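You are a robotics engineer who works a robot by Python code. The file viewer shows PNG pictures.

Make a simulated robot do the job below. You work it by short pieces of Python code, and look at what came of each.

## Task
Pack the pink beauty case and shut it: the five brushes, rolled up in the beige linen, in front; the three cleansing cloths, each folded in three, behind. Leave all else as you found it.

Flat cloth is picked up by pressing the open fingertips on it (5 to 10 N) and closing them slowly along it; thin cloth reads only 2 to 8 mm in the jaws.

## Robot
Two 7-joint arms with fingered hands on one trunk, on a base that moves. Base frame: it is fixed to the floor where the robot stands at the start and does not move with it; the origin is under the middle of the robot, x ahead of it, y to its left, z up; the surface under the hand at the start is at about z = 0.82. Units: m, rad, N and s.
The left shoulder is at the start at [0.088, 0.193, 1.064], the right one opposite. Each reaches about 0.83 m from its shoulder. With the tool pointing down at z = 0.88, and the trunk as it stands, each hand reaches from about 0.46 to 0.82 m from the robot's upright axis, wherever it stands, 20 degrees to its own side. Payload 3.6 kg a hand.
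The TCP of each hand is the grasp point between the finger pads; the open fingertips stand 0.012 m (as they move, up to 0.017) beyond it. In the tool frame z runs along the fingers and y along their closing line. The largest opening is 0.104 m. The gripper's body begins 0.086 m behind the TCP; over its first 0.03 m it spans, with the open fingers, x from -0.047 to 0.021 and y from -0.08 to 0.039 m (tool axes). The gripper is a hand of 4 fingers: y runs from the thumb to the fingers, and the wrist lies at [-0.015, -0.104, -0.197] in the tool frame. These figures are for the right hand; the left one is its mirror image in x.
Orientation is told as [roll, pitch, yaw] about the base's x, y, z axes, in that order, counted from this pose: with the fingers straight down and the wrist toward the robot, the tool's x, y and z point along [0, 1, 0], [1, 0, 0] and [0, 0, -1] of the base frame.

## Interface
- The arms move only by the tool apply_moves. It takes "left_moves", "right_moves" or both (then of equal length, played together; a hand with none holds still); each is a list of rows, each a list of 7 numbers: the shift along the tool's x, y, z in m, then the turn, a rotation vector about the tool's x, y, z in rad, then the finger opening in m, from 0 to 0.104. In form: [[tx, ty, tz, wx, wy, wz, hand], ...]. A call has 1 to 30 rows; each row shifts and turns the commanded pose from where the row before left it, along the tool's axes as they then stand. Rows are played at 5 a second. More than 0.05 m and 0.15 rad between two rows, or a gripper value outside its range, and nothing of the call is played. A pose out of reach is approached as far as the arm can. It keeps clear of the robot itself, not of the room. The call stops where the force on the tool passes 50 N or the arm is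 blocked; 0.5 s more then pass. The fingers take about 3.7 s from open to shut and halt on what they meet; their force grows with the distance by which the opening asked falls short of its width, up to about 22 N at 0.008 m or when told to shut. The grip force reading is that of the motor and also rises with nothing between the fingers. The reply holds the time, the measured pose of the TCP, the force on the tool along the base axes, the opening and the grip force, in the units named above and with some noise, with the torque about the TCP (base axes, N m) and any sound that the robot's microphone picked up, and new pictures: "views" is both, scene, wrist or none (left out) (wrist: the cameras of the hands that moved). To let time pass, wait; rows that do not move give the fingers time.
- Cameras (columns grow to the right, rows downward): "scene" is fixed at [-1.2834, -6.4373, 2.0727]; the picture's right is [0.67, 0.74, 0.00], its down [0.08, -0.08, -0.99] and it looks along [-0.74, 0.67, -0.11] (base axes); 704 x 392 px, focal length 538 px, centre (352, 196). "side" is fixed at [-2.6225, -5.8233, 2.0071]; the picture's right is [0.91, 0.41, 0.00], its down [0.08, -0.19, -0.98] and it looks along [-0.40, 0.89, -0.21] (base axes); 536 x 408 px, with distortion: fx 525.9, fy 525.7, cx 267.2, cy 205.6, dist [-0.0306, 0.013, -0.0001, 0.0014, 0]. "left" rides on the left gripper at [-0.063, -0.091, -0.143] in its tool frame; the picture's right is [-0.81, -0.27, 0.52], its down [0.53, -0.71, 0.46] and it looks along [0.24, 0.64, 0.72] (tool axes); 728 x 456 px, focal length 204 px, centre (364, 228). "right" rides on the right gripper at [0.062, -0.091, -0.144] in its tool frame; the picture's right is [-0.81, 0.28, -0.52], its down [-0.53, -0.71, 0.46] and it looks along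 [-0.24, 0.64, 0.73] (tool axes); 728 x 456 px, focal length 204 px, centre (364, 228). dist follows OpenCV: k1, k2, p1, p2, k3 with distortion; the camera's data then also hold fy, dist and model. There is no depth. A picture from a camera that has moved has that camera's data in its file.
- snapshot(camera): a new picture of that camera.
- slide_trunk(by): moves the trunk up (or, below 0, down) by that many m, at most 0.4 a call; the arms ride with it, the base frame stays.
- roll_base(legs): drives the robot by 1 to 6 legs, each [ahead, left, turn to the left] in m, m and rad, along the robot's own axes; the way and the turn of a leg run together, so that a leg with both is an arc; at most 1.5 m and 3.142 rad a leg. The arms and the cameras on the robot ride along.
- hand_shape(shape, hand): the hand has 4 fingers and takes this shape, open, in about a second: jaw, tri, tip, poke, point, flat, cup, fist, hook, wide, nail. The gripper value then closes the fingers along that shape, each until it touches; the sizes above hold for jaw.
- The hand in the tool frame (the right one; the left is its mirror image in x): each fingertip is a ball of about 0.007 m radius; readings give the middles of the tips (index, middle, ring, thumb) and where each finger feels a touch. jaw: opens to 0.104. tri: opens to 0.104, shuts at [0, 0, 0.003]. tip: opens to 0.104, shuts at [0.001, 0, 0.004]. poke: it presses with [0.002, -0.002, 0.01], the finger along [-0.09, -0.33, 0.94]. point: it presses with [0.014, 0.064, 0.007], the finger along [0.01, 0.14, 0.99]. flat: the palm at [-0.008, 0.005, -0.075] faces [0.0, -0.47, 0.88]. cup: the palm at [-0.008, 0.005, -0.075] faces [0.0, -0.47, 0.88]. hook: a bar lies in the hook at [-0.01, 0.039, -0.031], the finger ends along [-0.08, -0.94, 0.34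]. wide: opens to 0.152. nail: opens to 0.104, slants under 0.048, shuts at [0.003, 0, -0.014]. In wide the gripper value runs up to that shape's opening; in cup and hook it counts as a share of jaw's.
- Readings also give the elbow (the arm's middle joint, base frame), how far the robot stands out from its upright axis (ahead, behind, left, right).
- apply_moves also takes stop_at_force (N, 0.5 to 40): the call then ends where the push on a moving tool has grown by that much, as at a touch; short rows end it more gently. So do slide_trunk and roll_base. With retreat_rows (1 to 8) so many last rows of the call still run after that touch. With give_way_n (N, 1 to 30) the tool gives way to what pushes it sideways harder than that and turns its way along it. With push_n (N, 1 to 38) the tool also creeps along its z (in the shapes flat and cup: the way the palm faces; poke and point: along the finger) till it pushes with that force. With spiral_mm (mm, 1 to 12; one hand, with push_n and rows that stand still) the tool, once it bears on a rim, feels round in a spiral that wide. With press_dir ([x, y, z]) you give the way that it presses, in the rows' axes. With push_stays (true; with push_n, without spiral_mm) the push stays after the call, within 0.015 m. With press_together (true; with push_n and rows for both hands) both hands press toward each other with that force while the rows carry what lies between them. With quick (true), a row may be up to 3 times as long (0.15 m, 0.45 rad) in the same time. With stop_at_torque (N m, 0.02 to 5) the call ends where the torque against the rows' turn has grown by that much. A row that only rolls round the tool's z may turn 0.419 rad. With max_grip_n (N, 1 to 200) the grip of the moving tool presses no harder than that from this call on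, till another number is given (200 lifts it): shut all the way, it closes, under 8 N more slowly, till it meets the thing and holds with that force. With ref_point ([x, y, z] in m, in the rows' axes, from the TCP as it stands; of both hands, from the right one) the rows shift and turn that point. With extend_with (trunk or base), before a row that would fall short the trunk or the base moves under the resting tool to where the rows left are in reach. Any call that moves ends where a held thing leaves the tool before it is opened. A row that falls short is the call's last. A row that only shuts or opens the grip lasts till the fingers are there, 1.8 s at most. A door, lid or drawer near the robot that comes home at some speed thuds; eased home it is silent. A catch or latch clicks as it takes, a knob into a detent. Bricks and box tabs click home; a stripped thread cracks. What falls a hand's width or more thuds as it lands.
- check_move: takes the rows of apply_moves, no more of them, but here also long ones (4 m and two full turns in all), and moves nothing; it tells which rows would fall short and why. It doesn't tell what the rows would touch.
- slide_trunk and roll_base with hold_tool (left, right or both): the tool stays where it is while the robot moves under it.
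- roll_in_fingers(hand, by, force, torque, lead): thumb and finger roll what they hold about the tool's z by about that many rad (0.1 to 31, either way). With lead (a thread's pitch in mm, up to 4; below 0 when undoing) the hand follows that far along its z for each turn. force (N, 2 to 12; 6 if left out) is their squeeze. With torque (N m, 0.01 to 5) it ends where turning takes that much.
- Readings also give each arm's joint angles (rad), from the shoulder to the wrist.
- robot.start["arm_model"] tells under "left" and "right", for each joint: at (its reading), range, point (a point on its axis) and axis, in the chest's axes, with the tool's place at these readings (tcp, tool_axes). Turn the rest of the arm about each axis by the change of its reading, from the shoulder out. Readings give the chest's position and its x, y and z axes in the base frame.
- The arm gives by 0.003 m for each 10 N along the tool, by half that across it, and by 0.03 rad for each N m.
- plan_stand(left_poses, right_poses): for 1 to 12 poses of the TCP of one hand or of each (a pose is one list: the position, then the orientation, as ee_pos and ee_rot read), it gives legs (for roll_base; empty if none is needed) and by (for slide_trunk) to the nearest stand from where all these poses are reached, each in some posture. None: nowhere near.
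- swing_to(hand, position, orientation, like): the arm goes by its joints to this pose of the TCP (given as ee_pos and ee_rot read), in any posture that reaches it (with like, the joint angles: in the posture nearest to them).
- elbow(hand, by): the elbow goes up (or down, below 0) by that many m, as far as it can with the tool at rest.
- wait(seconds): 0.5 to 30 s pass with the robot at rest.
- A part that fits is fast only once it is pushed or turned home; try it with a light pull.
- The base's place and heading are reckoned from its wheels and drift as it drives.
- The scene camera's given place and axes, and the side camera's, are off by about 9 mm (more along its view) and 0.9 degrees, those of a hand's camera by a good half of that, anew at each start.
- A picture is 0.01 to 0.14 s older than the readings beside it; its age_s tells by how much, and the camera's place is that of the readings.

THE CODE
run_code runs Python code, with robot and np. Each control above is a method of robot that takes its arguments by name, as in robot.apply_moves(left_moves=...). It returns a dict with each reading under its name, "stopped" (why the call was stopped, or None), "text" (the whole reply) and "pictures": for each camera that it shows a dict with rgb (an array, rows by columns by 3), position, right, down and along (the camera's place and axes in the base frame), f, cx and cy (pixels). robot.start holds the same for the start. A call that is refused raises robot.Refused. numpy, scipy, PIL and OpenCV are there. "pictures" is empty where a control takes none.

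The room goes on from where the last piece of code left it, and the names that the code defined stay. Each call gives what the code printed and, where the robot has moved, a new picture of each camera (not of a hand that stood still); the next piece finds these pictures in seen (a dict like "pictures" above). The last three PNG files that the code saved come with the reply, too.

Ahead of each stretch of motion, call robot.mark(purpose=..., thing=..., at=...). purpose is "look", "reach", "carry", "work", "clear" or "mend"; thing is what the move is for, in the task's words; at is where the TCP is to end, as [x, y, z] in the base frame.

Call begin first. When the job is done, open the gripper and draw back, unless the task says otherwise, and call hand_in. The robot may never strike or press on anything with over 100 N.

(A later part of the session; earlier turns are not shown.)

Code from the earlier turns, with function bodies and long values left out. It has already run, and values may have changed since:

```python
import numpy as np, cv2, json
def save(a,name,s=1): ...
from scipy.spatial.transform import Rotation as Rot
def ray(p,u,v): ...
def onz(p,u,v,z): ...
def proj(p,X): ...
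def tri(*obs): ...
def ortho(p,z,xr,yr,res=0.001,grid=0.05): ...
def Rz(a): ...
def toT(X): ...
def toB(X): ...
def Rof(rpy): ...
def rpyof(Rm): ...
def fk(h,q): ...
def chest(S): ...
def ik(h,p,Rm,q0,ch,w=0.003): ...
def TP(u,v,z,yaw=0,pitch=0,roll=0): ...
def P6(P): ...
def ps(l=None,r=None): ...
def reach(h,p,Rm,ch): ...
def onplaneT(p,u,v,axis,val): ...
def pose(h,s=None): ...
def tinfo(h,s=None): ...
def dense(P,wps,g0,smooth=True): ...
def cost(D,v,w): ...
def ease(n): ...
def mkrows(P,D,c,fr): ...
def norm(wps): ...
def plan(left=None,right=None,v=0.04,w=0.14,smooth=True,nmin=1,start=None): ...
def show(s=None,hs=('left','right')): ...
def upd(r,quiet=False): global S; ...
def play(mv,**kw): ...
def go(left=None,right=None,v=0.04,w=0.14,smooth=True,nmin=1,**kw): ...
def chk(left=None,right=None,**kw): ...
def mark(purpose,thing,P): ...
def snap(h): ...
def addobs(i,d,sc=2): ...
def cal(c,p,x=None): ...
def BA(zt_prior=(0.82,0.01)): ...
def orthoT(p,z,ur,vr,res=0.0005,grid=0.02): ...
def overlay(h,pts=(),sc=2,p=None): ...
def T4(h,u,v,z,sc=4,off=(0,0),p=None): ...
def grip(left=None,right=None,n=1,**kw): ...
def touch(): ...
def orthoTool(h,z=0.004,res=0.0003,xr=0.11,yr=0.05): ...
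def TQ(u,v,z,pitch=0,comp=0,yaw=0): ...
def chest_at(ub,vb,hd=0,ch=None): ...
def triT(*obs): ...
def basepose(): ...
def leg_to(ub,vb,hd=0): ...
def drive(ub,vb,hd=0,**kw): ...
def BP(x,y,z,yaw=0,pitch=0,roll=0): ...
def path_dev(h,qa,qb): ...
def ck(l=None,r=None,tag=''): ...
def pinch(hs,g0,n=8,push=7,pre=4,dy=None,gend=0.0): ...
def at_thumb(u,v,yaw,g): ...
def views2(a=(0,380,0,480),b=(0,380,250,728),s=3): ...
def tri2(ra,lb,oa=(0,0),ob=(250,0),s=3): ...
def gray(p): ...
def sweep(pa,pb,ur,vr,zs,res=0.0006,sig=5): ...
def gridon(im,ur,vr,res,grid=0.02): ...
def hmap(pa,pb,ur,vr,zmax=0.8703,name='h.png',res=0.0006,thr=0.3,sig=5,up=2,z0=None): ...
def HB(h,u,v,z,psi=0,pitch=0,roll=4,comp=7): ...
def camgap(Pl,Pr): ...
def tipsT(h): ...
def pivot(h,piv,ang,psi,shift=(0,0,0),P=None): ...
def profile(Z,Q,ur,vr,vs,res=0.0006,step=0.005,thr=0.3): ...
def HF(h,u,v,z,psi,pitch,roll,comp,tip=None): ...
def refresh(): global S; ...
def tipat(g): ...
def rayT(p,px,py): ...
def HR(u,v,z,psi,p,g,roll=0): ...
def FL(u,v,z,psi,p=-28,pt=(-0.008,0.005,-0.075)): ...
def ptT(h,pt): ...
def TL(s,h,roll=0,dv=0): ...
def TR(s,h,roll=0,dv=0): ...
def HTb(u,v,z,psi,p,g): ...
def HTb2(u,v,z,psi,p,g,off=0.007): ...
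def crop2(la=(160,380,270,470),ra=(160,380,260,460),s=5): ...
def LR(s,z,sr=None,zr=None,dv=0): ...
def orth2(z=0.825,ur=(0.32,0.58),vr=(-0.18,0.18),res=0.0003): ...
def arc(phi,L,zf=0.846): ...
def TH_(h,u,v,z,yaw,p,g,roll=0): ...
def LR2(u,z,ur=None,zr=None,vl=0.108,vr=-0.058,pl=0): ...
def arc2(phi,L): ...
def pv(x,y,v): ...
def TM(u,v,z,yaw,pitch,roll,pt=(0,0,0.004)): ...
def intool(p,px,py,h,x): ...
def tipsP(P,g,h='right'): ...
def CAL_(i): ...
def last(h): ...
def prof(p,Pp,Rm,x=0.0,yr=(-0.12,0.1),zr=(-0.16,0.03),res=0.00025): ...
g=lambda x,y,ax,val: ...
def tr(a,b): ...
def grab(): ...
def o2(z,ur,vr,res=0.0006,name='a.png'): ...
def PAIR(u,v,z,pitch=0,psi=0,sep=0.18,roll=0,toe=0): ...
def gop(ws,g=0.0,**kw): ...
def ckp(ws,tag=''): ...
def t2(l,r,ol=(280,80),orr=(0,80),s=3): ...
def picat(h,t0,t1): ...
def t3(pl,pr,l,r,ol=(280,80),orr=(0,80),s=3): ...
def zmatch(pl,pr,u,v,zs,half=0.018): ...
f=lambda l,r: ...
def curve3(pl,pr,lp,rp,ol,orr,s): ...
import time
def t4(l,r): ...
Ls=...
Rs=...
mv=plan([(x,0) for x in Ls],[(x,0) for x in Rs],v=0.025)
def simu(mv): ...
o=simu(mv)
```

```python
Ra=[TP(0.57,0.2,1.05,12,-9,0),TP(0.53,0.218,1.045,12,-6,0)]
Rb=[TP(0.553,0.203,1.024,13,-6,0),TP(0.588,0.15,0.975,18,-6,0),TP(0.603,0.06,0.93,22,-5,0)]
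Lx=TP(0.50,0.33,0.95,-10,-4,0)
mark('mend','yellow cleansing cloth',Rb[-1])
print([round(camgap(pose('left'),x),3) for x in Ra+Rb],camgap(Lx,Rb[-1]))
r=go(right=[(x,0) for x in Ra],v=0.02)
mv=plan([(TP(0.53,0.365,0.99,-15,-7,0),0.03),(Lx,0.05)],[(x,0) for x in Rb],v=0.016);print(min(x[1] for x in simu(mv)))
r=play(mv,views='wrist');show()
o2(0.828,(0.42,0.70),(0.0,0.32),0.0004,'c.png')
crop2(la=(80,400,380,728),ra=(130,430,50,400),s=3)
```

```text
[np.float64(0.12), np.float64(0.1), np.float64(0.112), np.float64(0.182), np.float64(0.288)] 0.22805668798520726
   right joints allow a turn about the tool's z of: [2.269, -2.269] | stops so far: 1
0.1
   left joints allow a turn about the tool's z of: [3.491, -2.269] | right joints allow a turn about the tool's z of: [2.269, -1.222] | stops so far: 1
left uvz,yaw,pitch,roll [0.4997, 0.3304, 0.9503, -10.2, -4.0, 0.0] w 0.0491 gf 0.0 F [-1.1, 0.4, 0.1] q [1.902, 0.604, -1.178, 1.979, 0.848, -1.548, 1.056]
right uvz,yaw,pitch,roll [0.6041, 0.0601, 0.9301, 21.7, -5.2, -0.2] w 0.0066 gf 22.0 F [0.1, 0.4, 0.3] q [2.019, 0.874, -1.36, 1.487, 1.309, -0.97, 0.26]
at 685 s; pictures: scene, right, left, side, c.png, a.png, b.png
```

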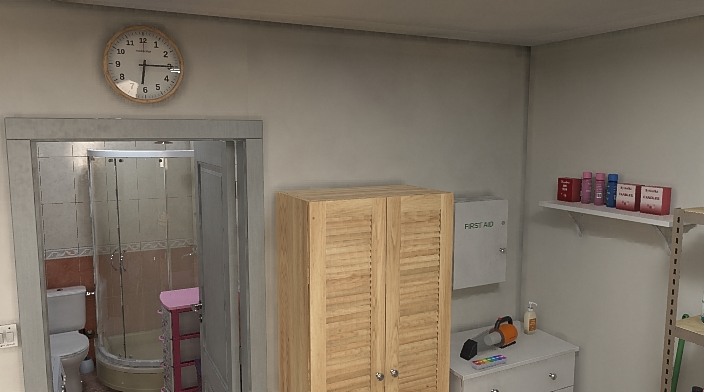

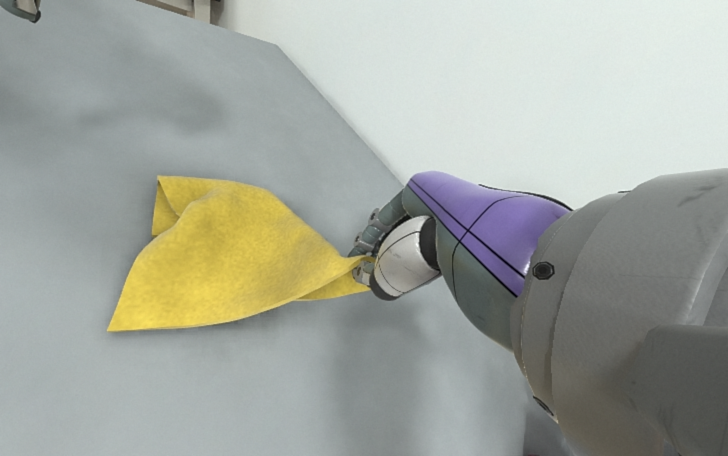

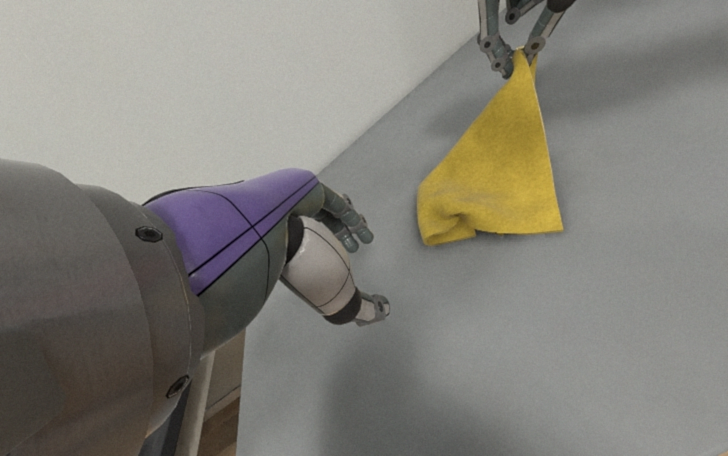

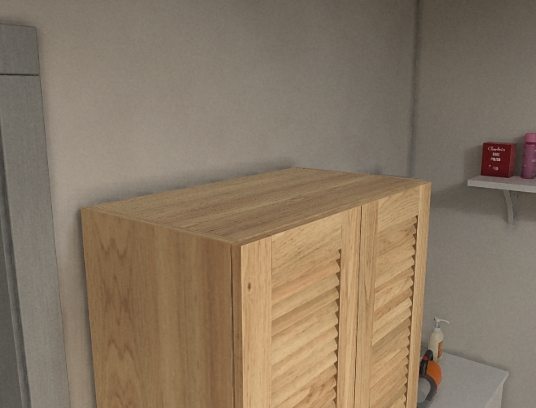

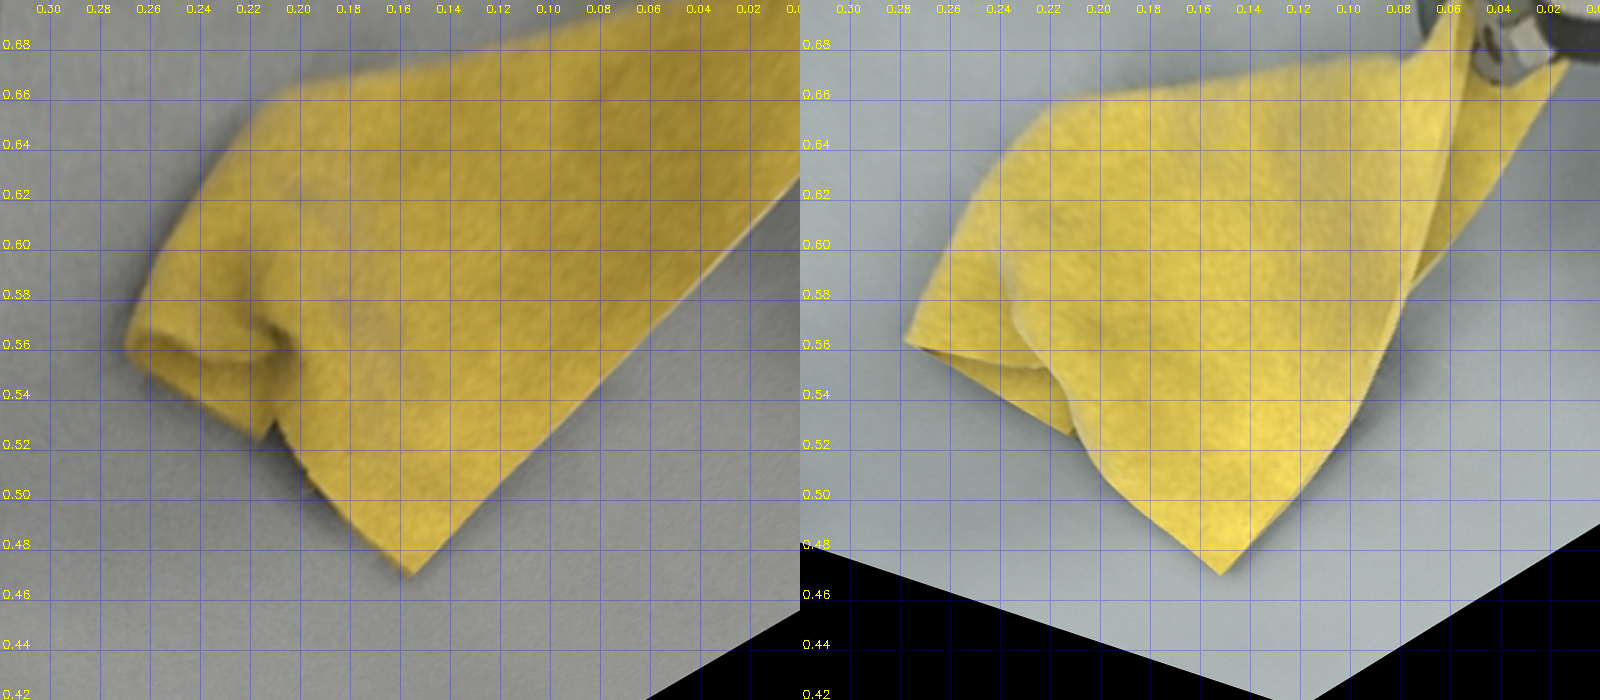

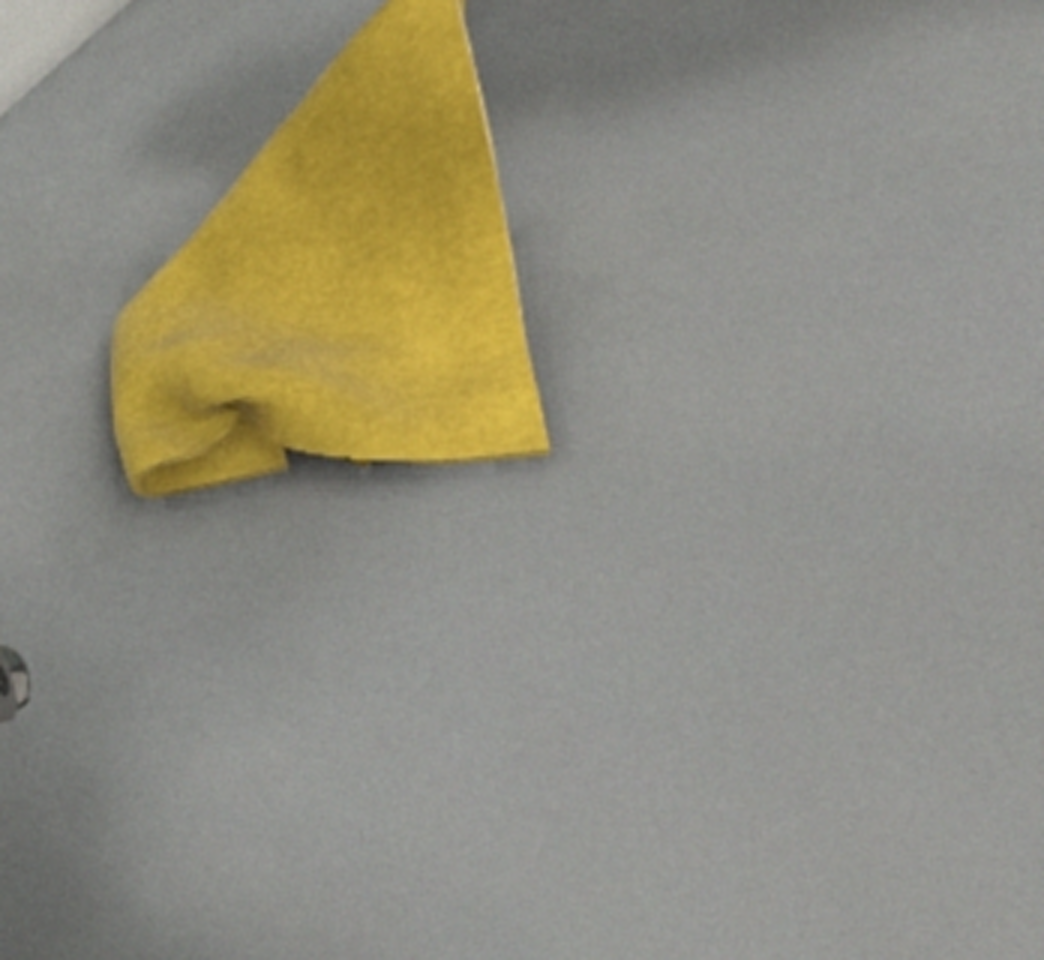

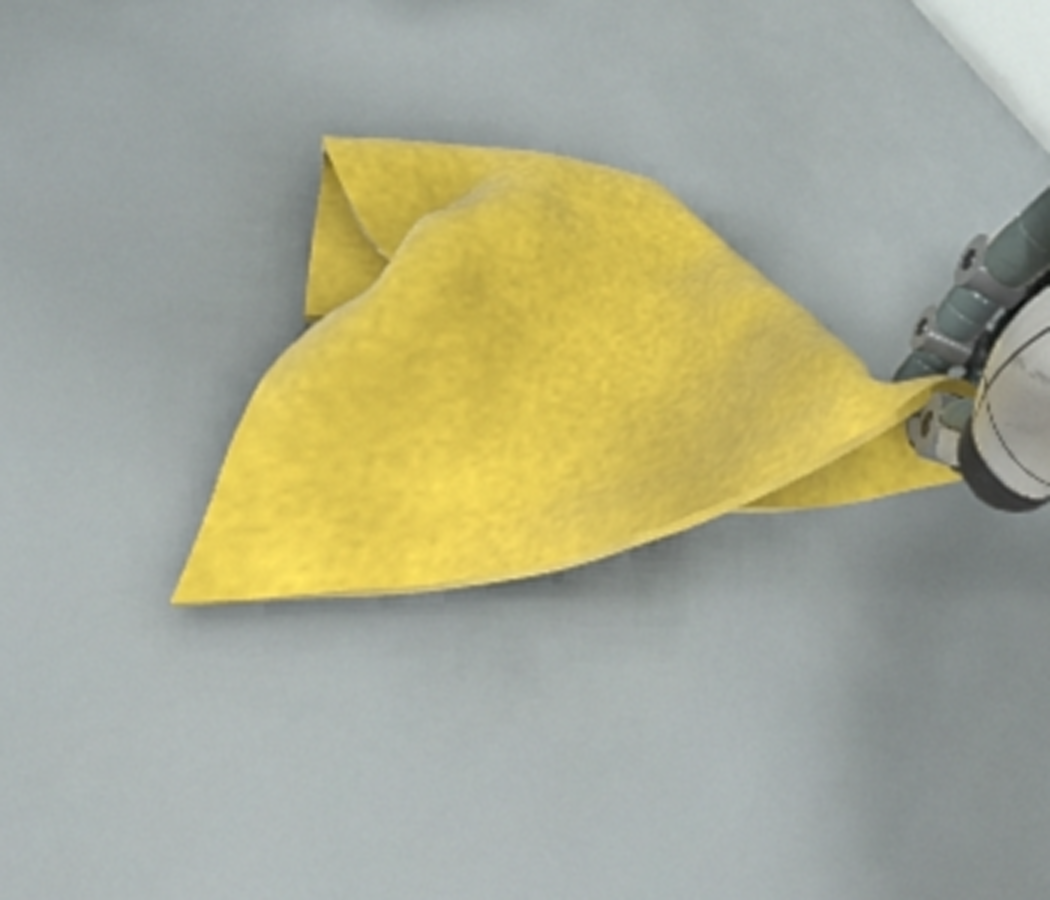

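```python
show()
```

```text
left uvz,yaw,pitch,roll [0.4997, 0.3304, 0.9503, -10.2, -4.0, 0.0] w 0.0491 gf 0.0 F [-1.1, 0.4, 0.1] q [1.902, 0.604, -1.178, 1.979, 0.848, -1.548, 1.056]
right uvz,yaw,pitch,roll [0.6041, 0.0601, 0.9301, 21.7, -5.2, -0.2] w 0.0066 gf 22.0 F [0.1, 0.4, 0.3] q [2.019, 0.874, -1.36, 1.487, 1.309, -0.97, 0.26]
at 685 s; pictures: none, as the robot has not moved
```

```python
snap('left');snap('right')
save(last('left')['rgb'],'a.png',2);save(last('right')['rgb'],'b.png',2)
o2(0.824,(0.40,0.76),(-0.05,0.35),name='c.png')
```

```text
at 685 s; pictures: a.png, b.png, c.png
```

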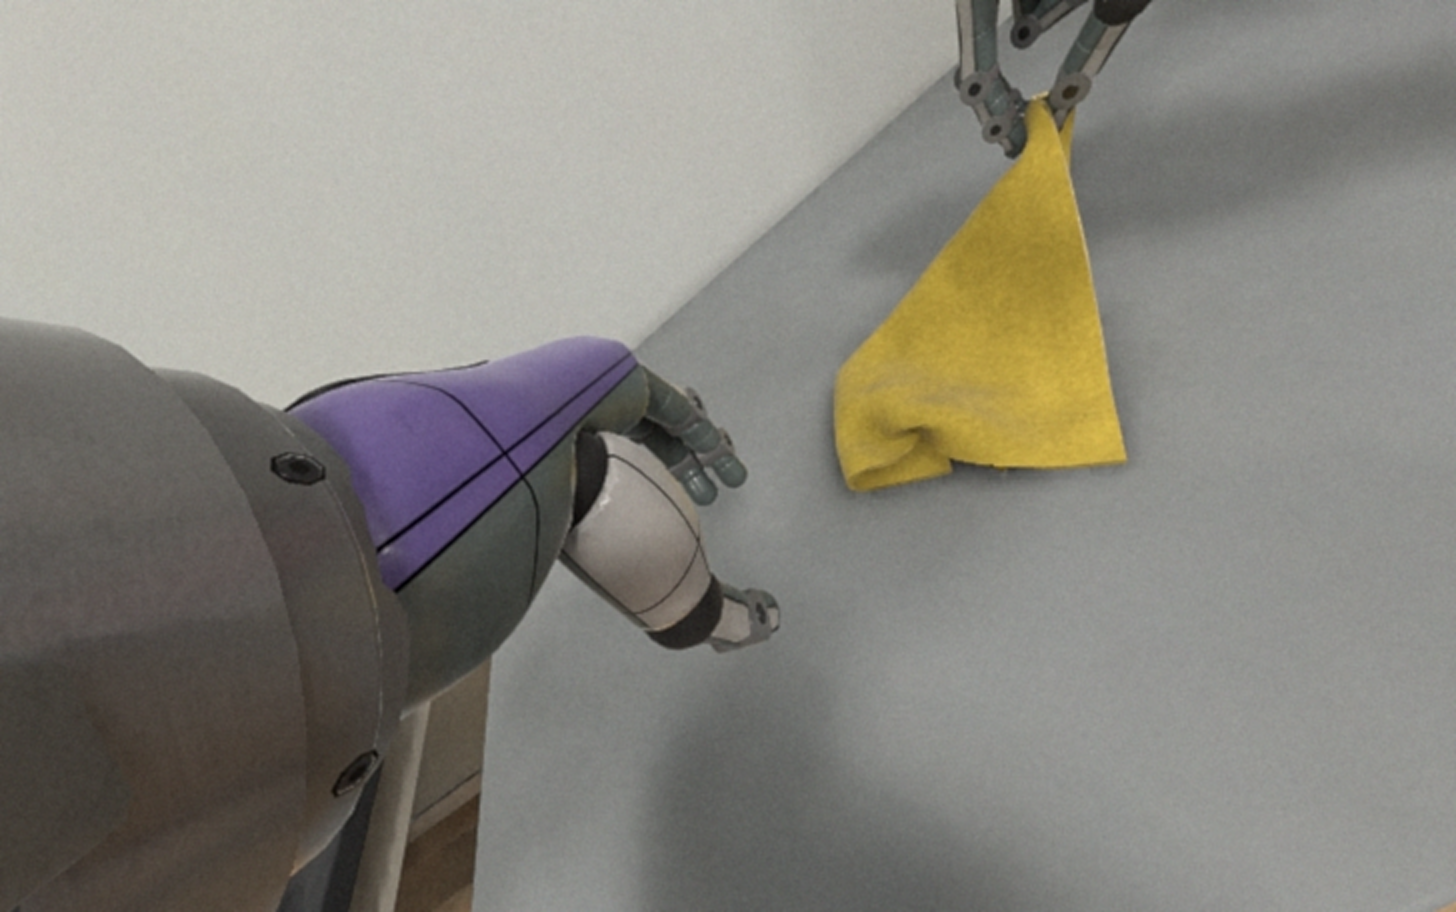

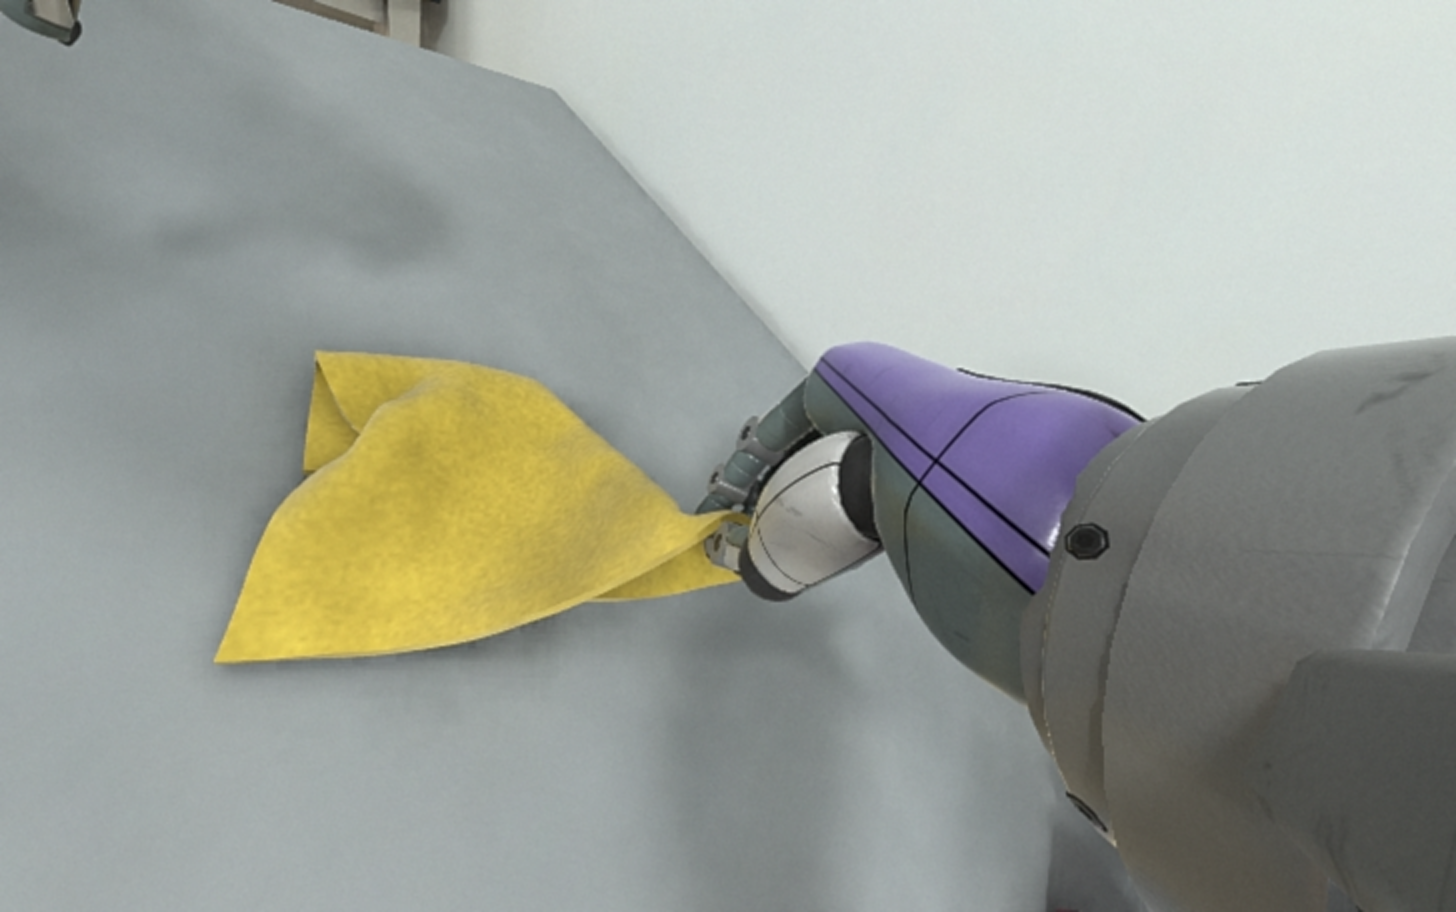

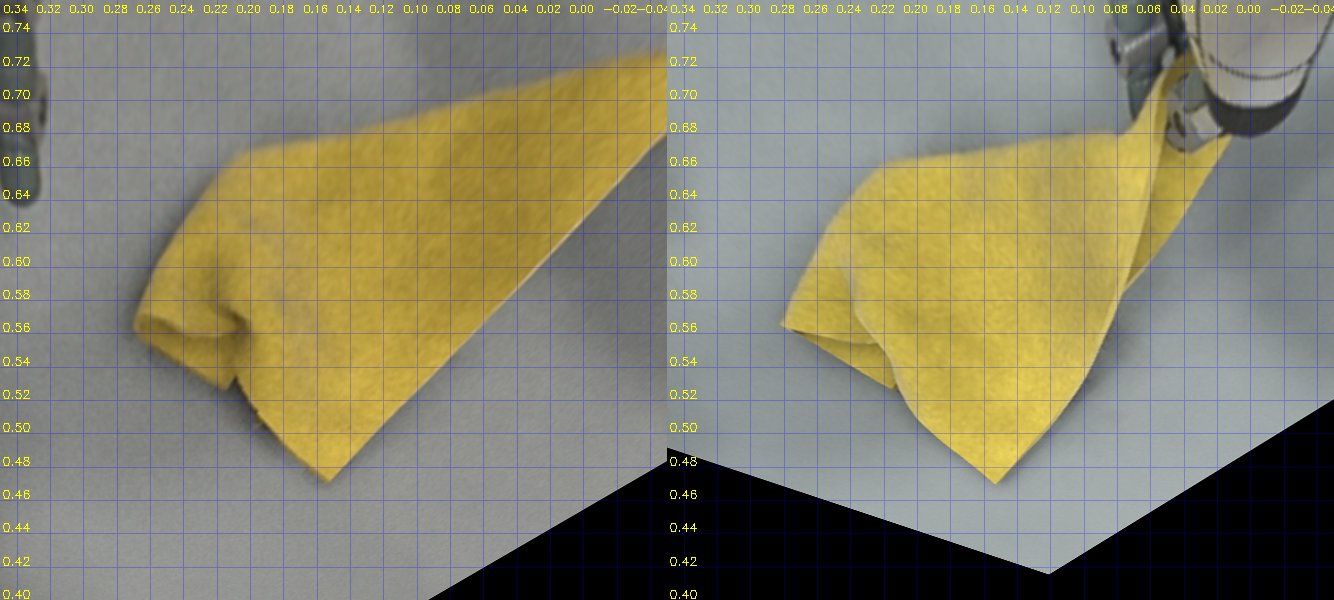

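```python
A=TP(0.512,0.150,0.8375,-4,-1.2)
W=[(TP(0.505,0.215,0.905,-6,-3),0.046),(TP(0.511,0.156,0.862,-4,-1.5),0.046),(A,0.046)]
ck(l=[w[0] for w in W])
print(camgap(A,pose('right')))
mark('reach','yellow cleansing cloth',A)
r=go(left=W,v=0.035,views='wrist');show();touch();print(tipsT('left'))
snap('right')
crop2((80,456,280,728),(80,456,0,448),3)
```

```text
| every row is in reach
0.11253663402865166
   left joints allow a turn about the tool's z of: [1.92, -1.047] | stops so far: 1
left uvz,yaw,pitch,roll [0.5117, 0.1503, 0.8381, -3.9, -1.0, -0.2] w 0.0472 gf 0.2 F [-0.7, 0.2, 1.6] q [1.81, 0.021, -1.398, 1.44, 0.586, -1.497, 1.295]
right uvz,yaw,pitch,roll [0.6039, 0.0603, 0.9299, 22.0, -5.0, 0.0] w 0.0066 gf 21.9 F [0.3, 0.3, 0.2] q [2.019, 0.873, -1.358, 1.48, 1.318, -0.972, 0.25]
left touch None tips [[-0.0093, 0.0304, 0.0048], [0.0095, 0.0299, 0.0043], [0.0246, -0.0075, -0.0552], [0.0007, -0.0313, 0.0033]]
right touch None tips [[0.0075, 0.0078, 0.0033], [-0.0094, 0.0079, 0.0023], [-0.0244, -0.0039, -0.0646], [-0.0013, -0.003, -0.0005]]
[[0.5415 0.1389 0.8339]
 [0.5423 0.1577 0.8343]
 [0.505  0.1756 0.8931]
 [0.4806 0.1531 0.8343]]
at 687 s; pictures: scene, left, side, a.png, b.png
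```

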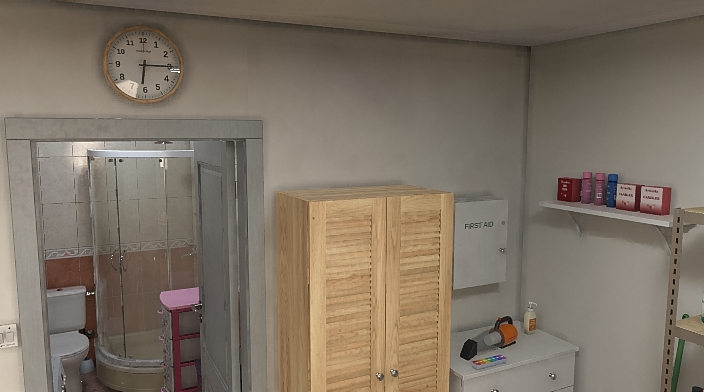

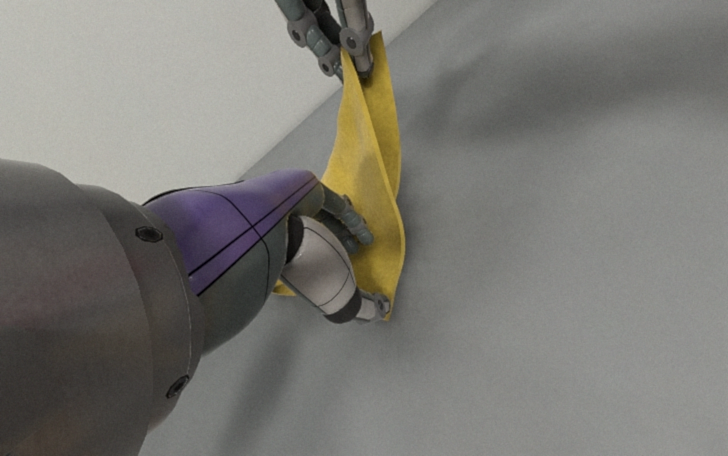

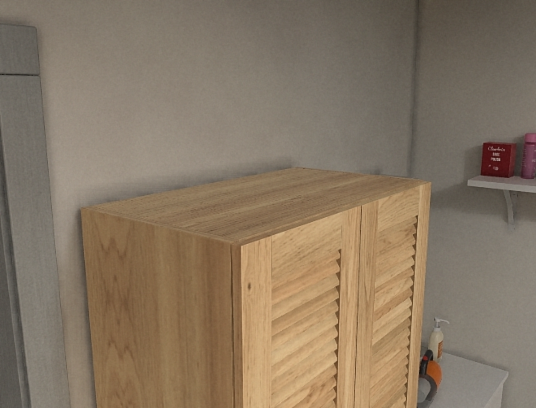

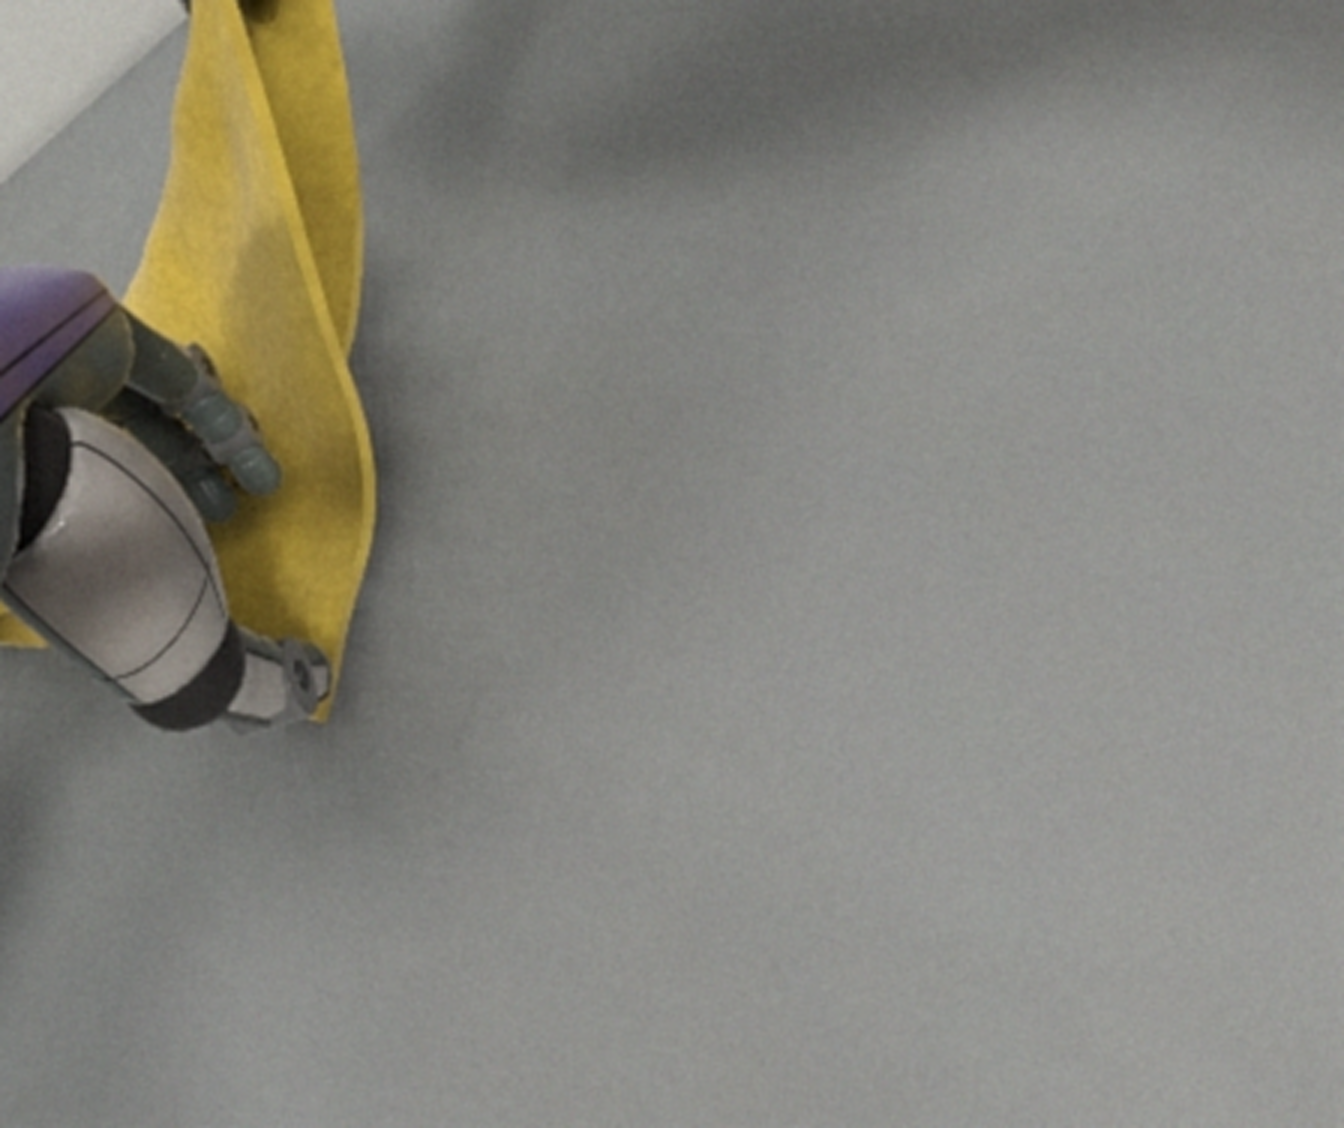

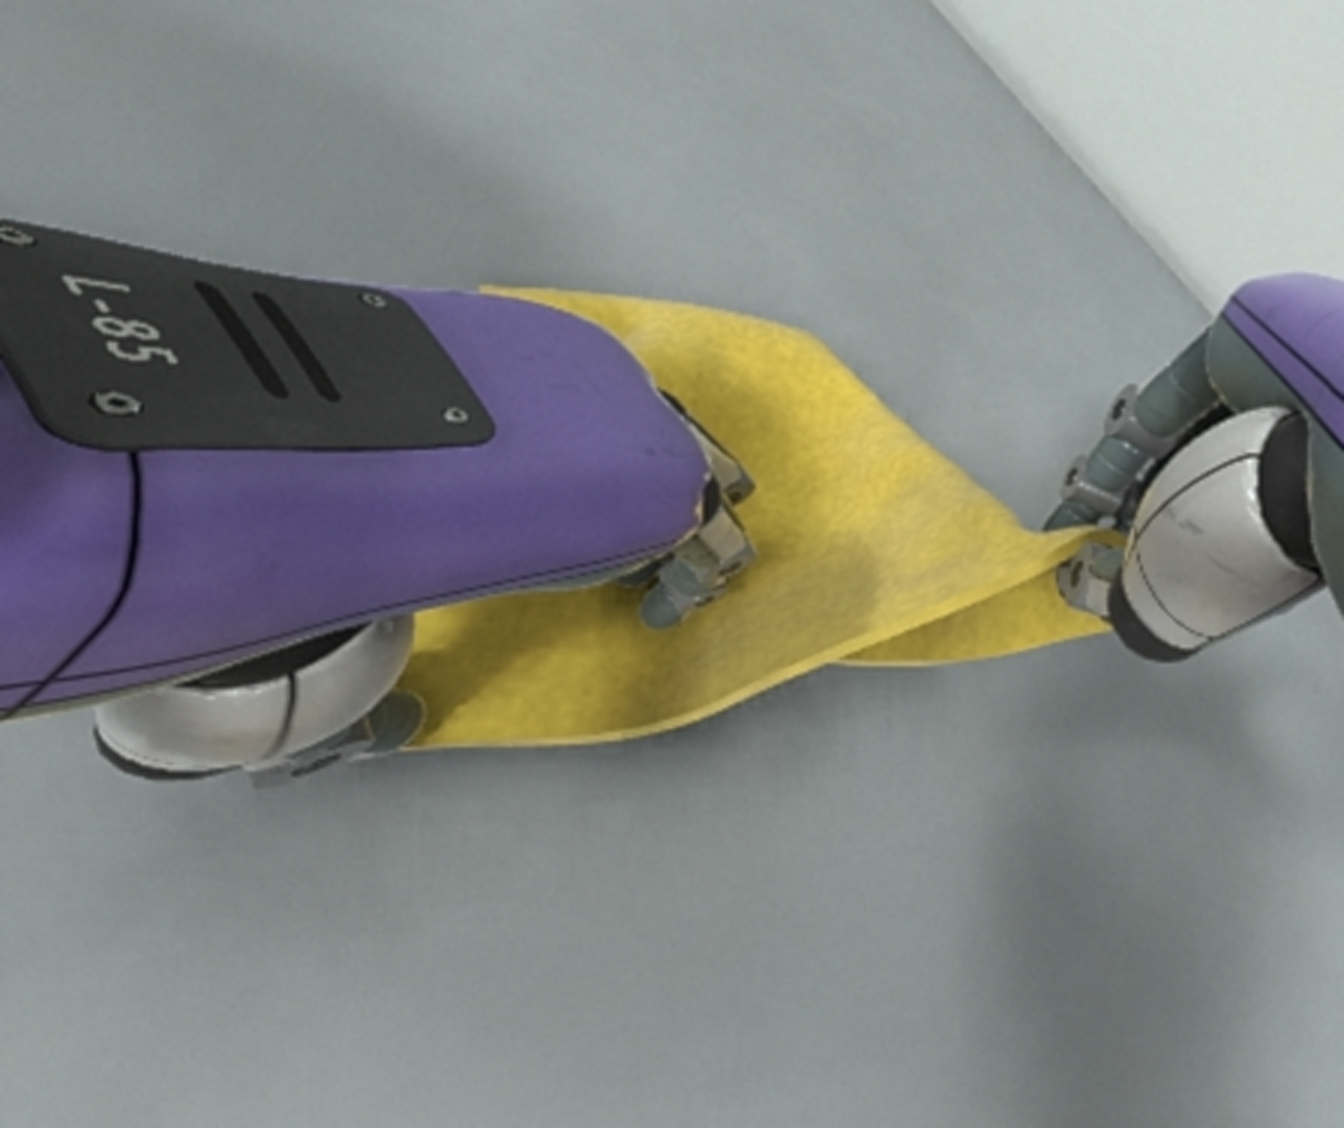

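```python
mark('work','yellow cleansing cloth',TP(0.526,0.149,0.832))
r=pinch(('left',),0.046,n=8,push=6.5,pre=4,dy=0.014);show();touch()
snap('right')
crop2((80,456,280,728),(80,456,0,448),3)
```

```text
left joints allow a turn about the tool's z of: [1.745, -0.873] | stops so far: 1
left uvz,yaw,pitch,roll [0.5259, 0.1483, 0.8355, -3.9, -1.2, -0.3] w 0.0094 gf 21.8 F [-2.0, -0.3, 7.3] q [1.812, 0.003, -1.391, 1.368, 0.585, -1.456, 1.26]
right uvz,yaw,pitch,roll [0.6035, 0.06, 0.9301, 21.9, -5.0, 0.0] w 0.0066 gf 21.8 F [0.5, 0.2, 0.2] q [2.019, 0.873, -1.358, 1.48, 1.318, -0.972, 0.25]
left touch None tips [[-0.0079, 0.0103, 0.0035], [0.0097, 0.0082, 0.0016], [0.0252, -0.0038, -0.0653], [-0.0007, -0.0052, 0.0001]]
right touch None tips [[0.0075, 0.0078, 0.0033], [-0.0094, 0.0079, 0.0023], [-0.0244, -0.0039, -0.0646], [-0.0013, -0.003, -0.0005]]
at 690 s; pictures: scene, left, side, a.png, b.png
```

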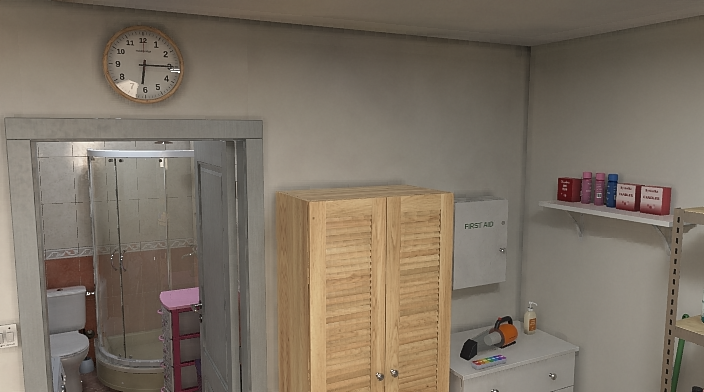

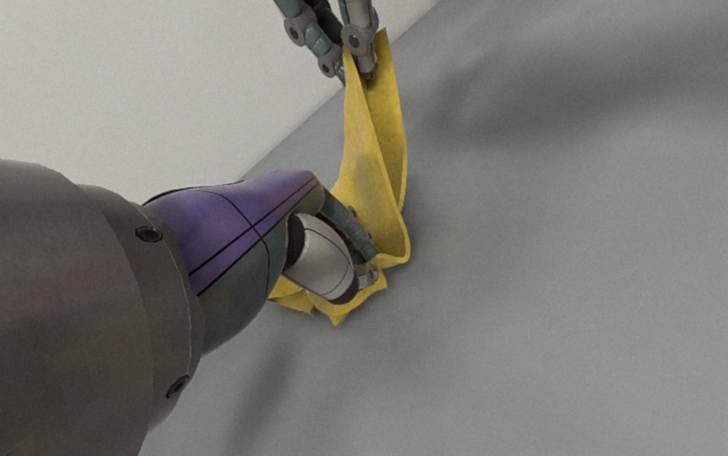

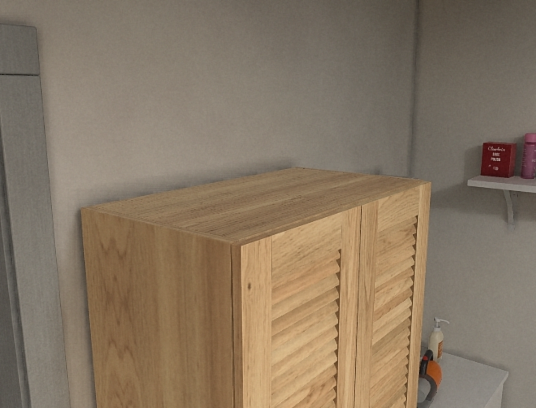

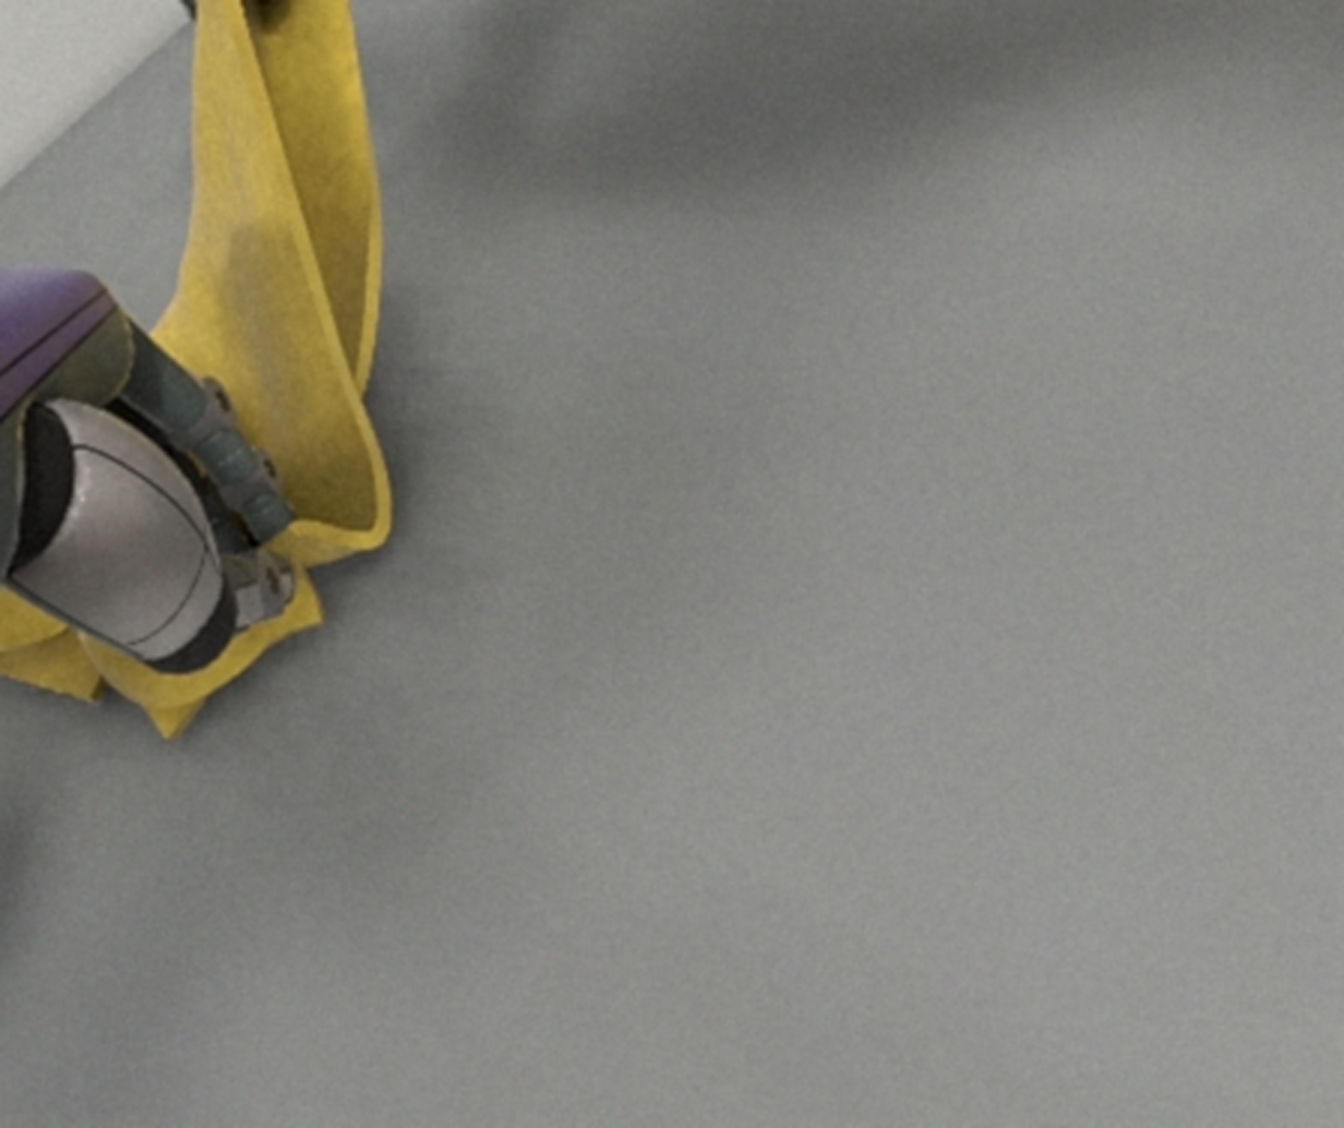

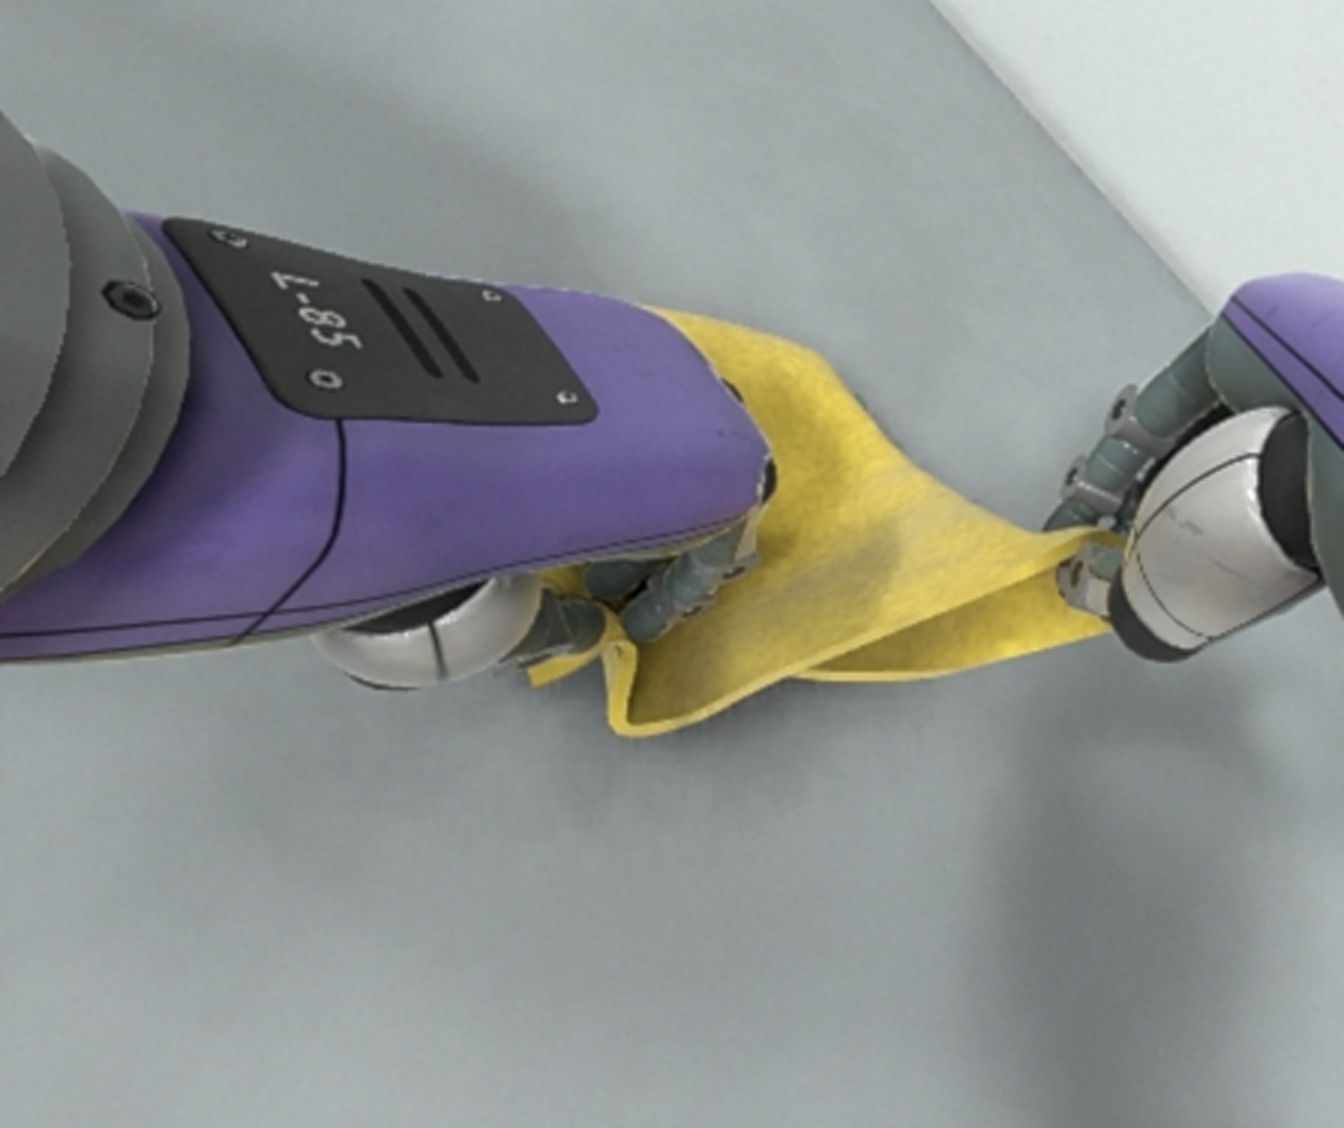

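```python
ws=[(TP(0.540,0.172,0.890,-9,-3),TP(0.598,0.060,0.950,22,-6)),
    (TP(0.575,0.215,0.975,-18,-9),TP(0.600,0.078,1.010,20,-10)),
    (TP(0.635,0.262,1.070,-24,-18),TP(0.625,0.108,1.092,16,-18))]
ckp(ws)
mv=plan([(w[0],0) for w in ws],[(w[1],0) for w in ws],v=0.026)
print(simu(mv))
```

```text
| every row is in reach
[(0.149, 0.103), (0.147, 0.097), (0.146, 0.094), (0.145, 0.093), (0.143, 0.093), (0.142, 0.095), (0.143, 0.099), (0.145, 0.104), (0.147, 0.109), (0.149, 0.114), (0.152, 0.121), (0.155, 0.126), (0.156, 0.128)]
at 690 s; pictures: scene, side
```

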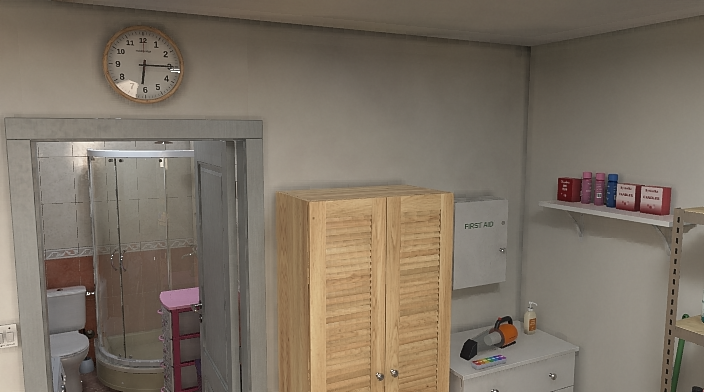

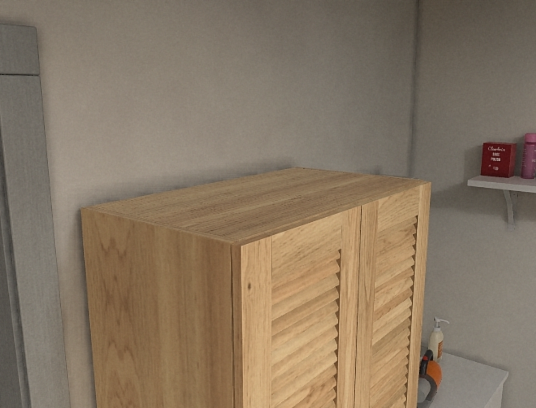

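```python
mark('carry','yellow cleansing cloth',ws[-1][0])
r=play(mv,views='wrist');show();touch()
crop2((80,456,280,728),(80,456,0,448),3)
```

```text
STOPPED: stopped in row 13 (left hand): the held thing left the tool; the commanded pose is now the measured one
   left joints allow a turn about the tool's z of: [1.047, -1.571] | right joints allow a turn about the tool's z of: [2.094, -1.222] | stops so far: 1 | stopped in row 13 (left hand): the held thing left the tool; the commanded pose is now the measured one
left uvz,yaw,pitch,roll [0.6357, 0.2616, 1.0671, -24.2, -17.9, 0.1] w 0.0 gf 22.0 F [-0.8, 0.3, 0.2] q [2.098, 0.328, -1.114, 1.361, 0.927, -1.176, 0.569]
right uvz,yaw,pitch,roll [0.6248, 0.1079, 1.0913, 16.3, -17.8, 0.0] w 0.0066 gf 21.6 F [0.6, 0.2, -0.1] q [2.243, 0.778, -1.274, 1.515, 1.201, -1.086, 0.494]
left touch None tips [[-0.0092, 0.0005, 0.0021], [0.0112, -0.0068, -0.0019], [0.0252, -0.0038, -0.0653], [0.0001, 0.0124, -0.0046]]
right touch None tips [[0.0075, 0.0078, 0.0033], [-0.0094, 0.0079, 0.0023], [-0.0244, -0.0039, -0.0646], [-0.0013, -0.003, -0.0005]]
at 693 s; pictures: scene, right, left, side, a.png, b.png
```

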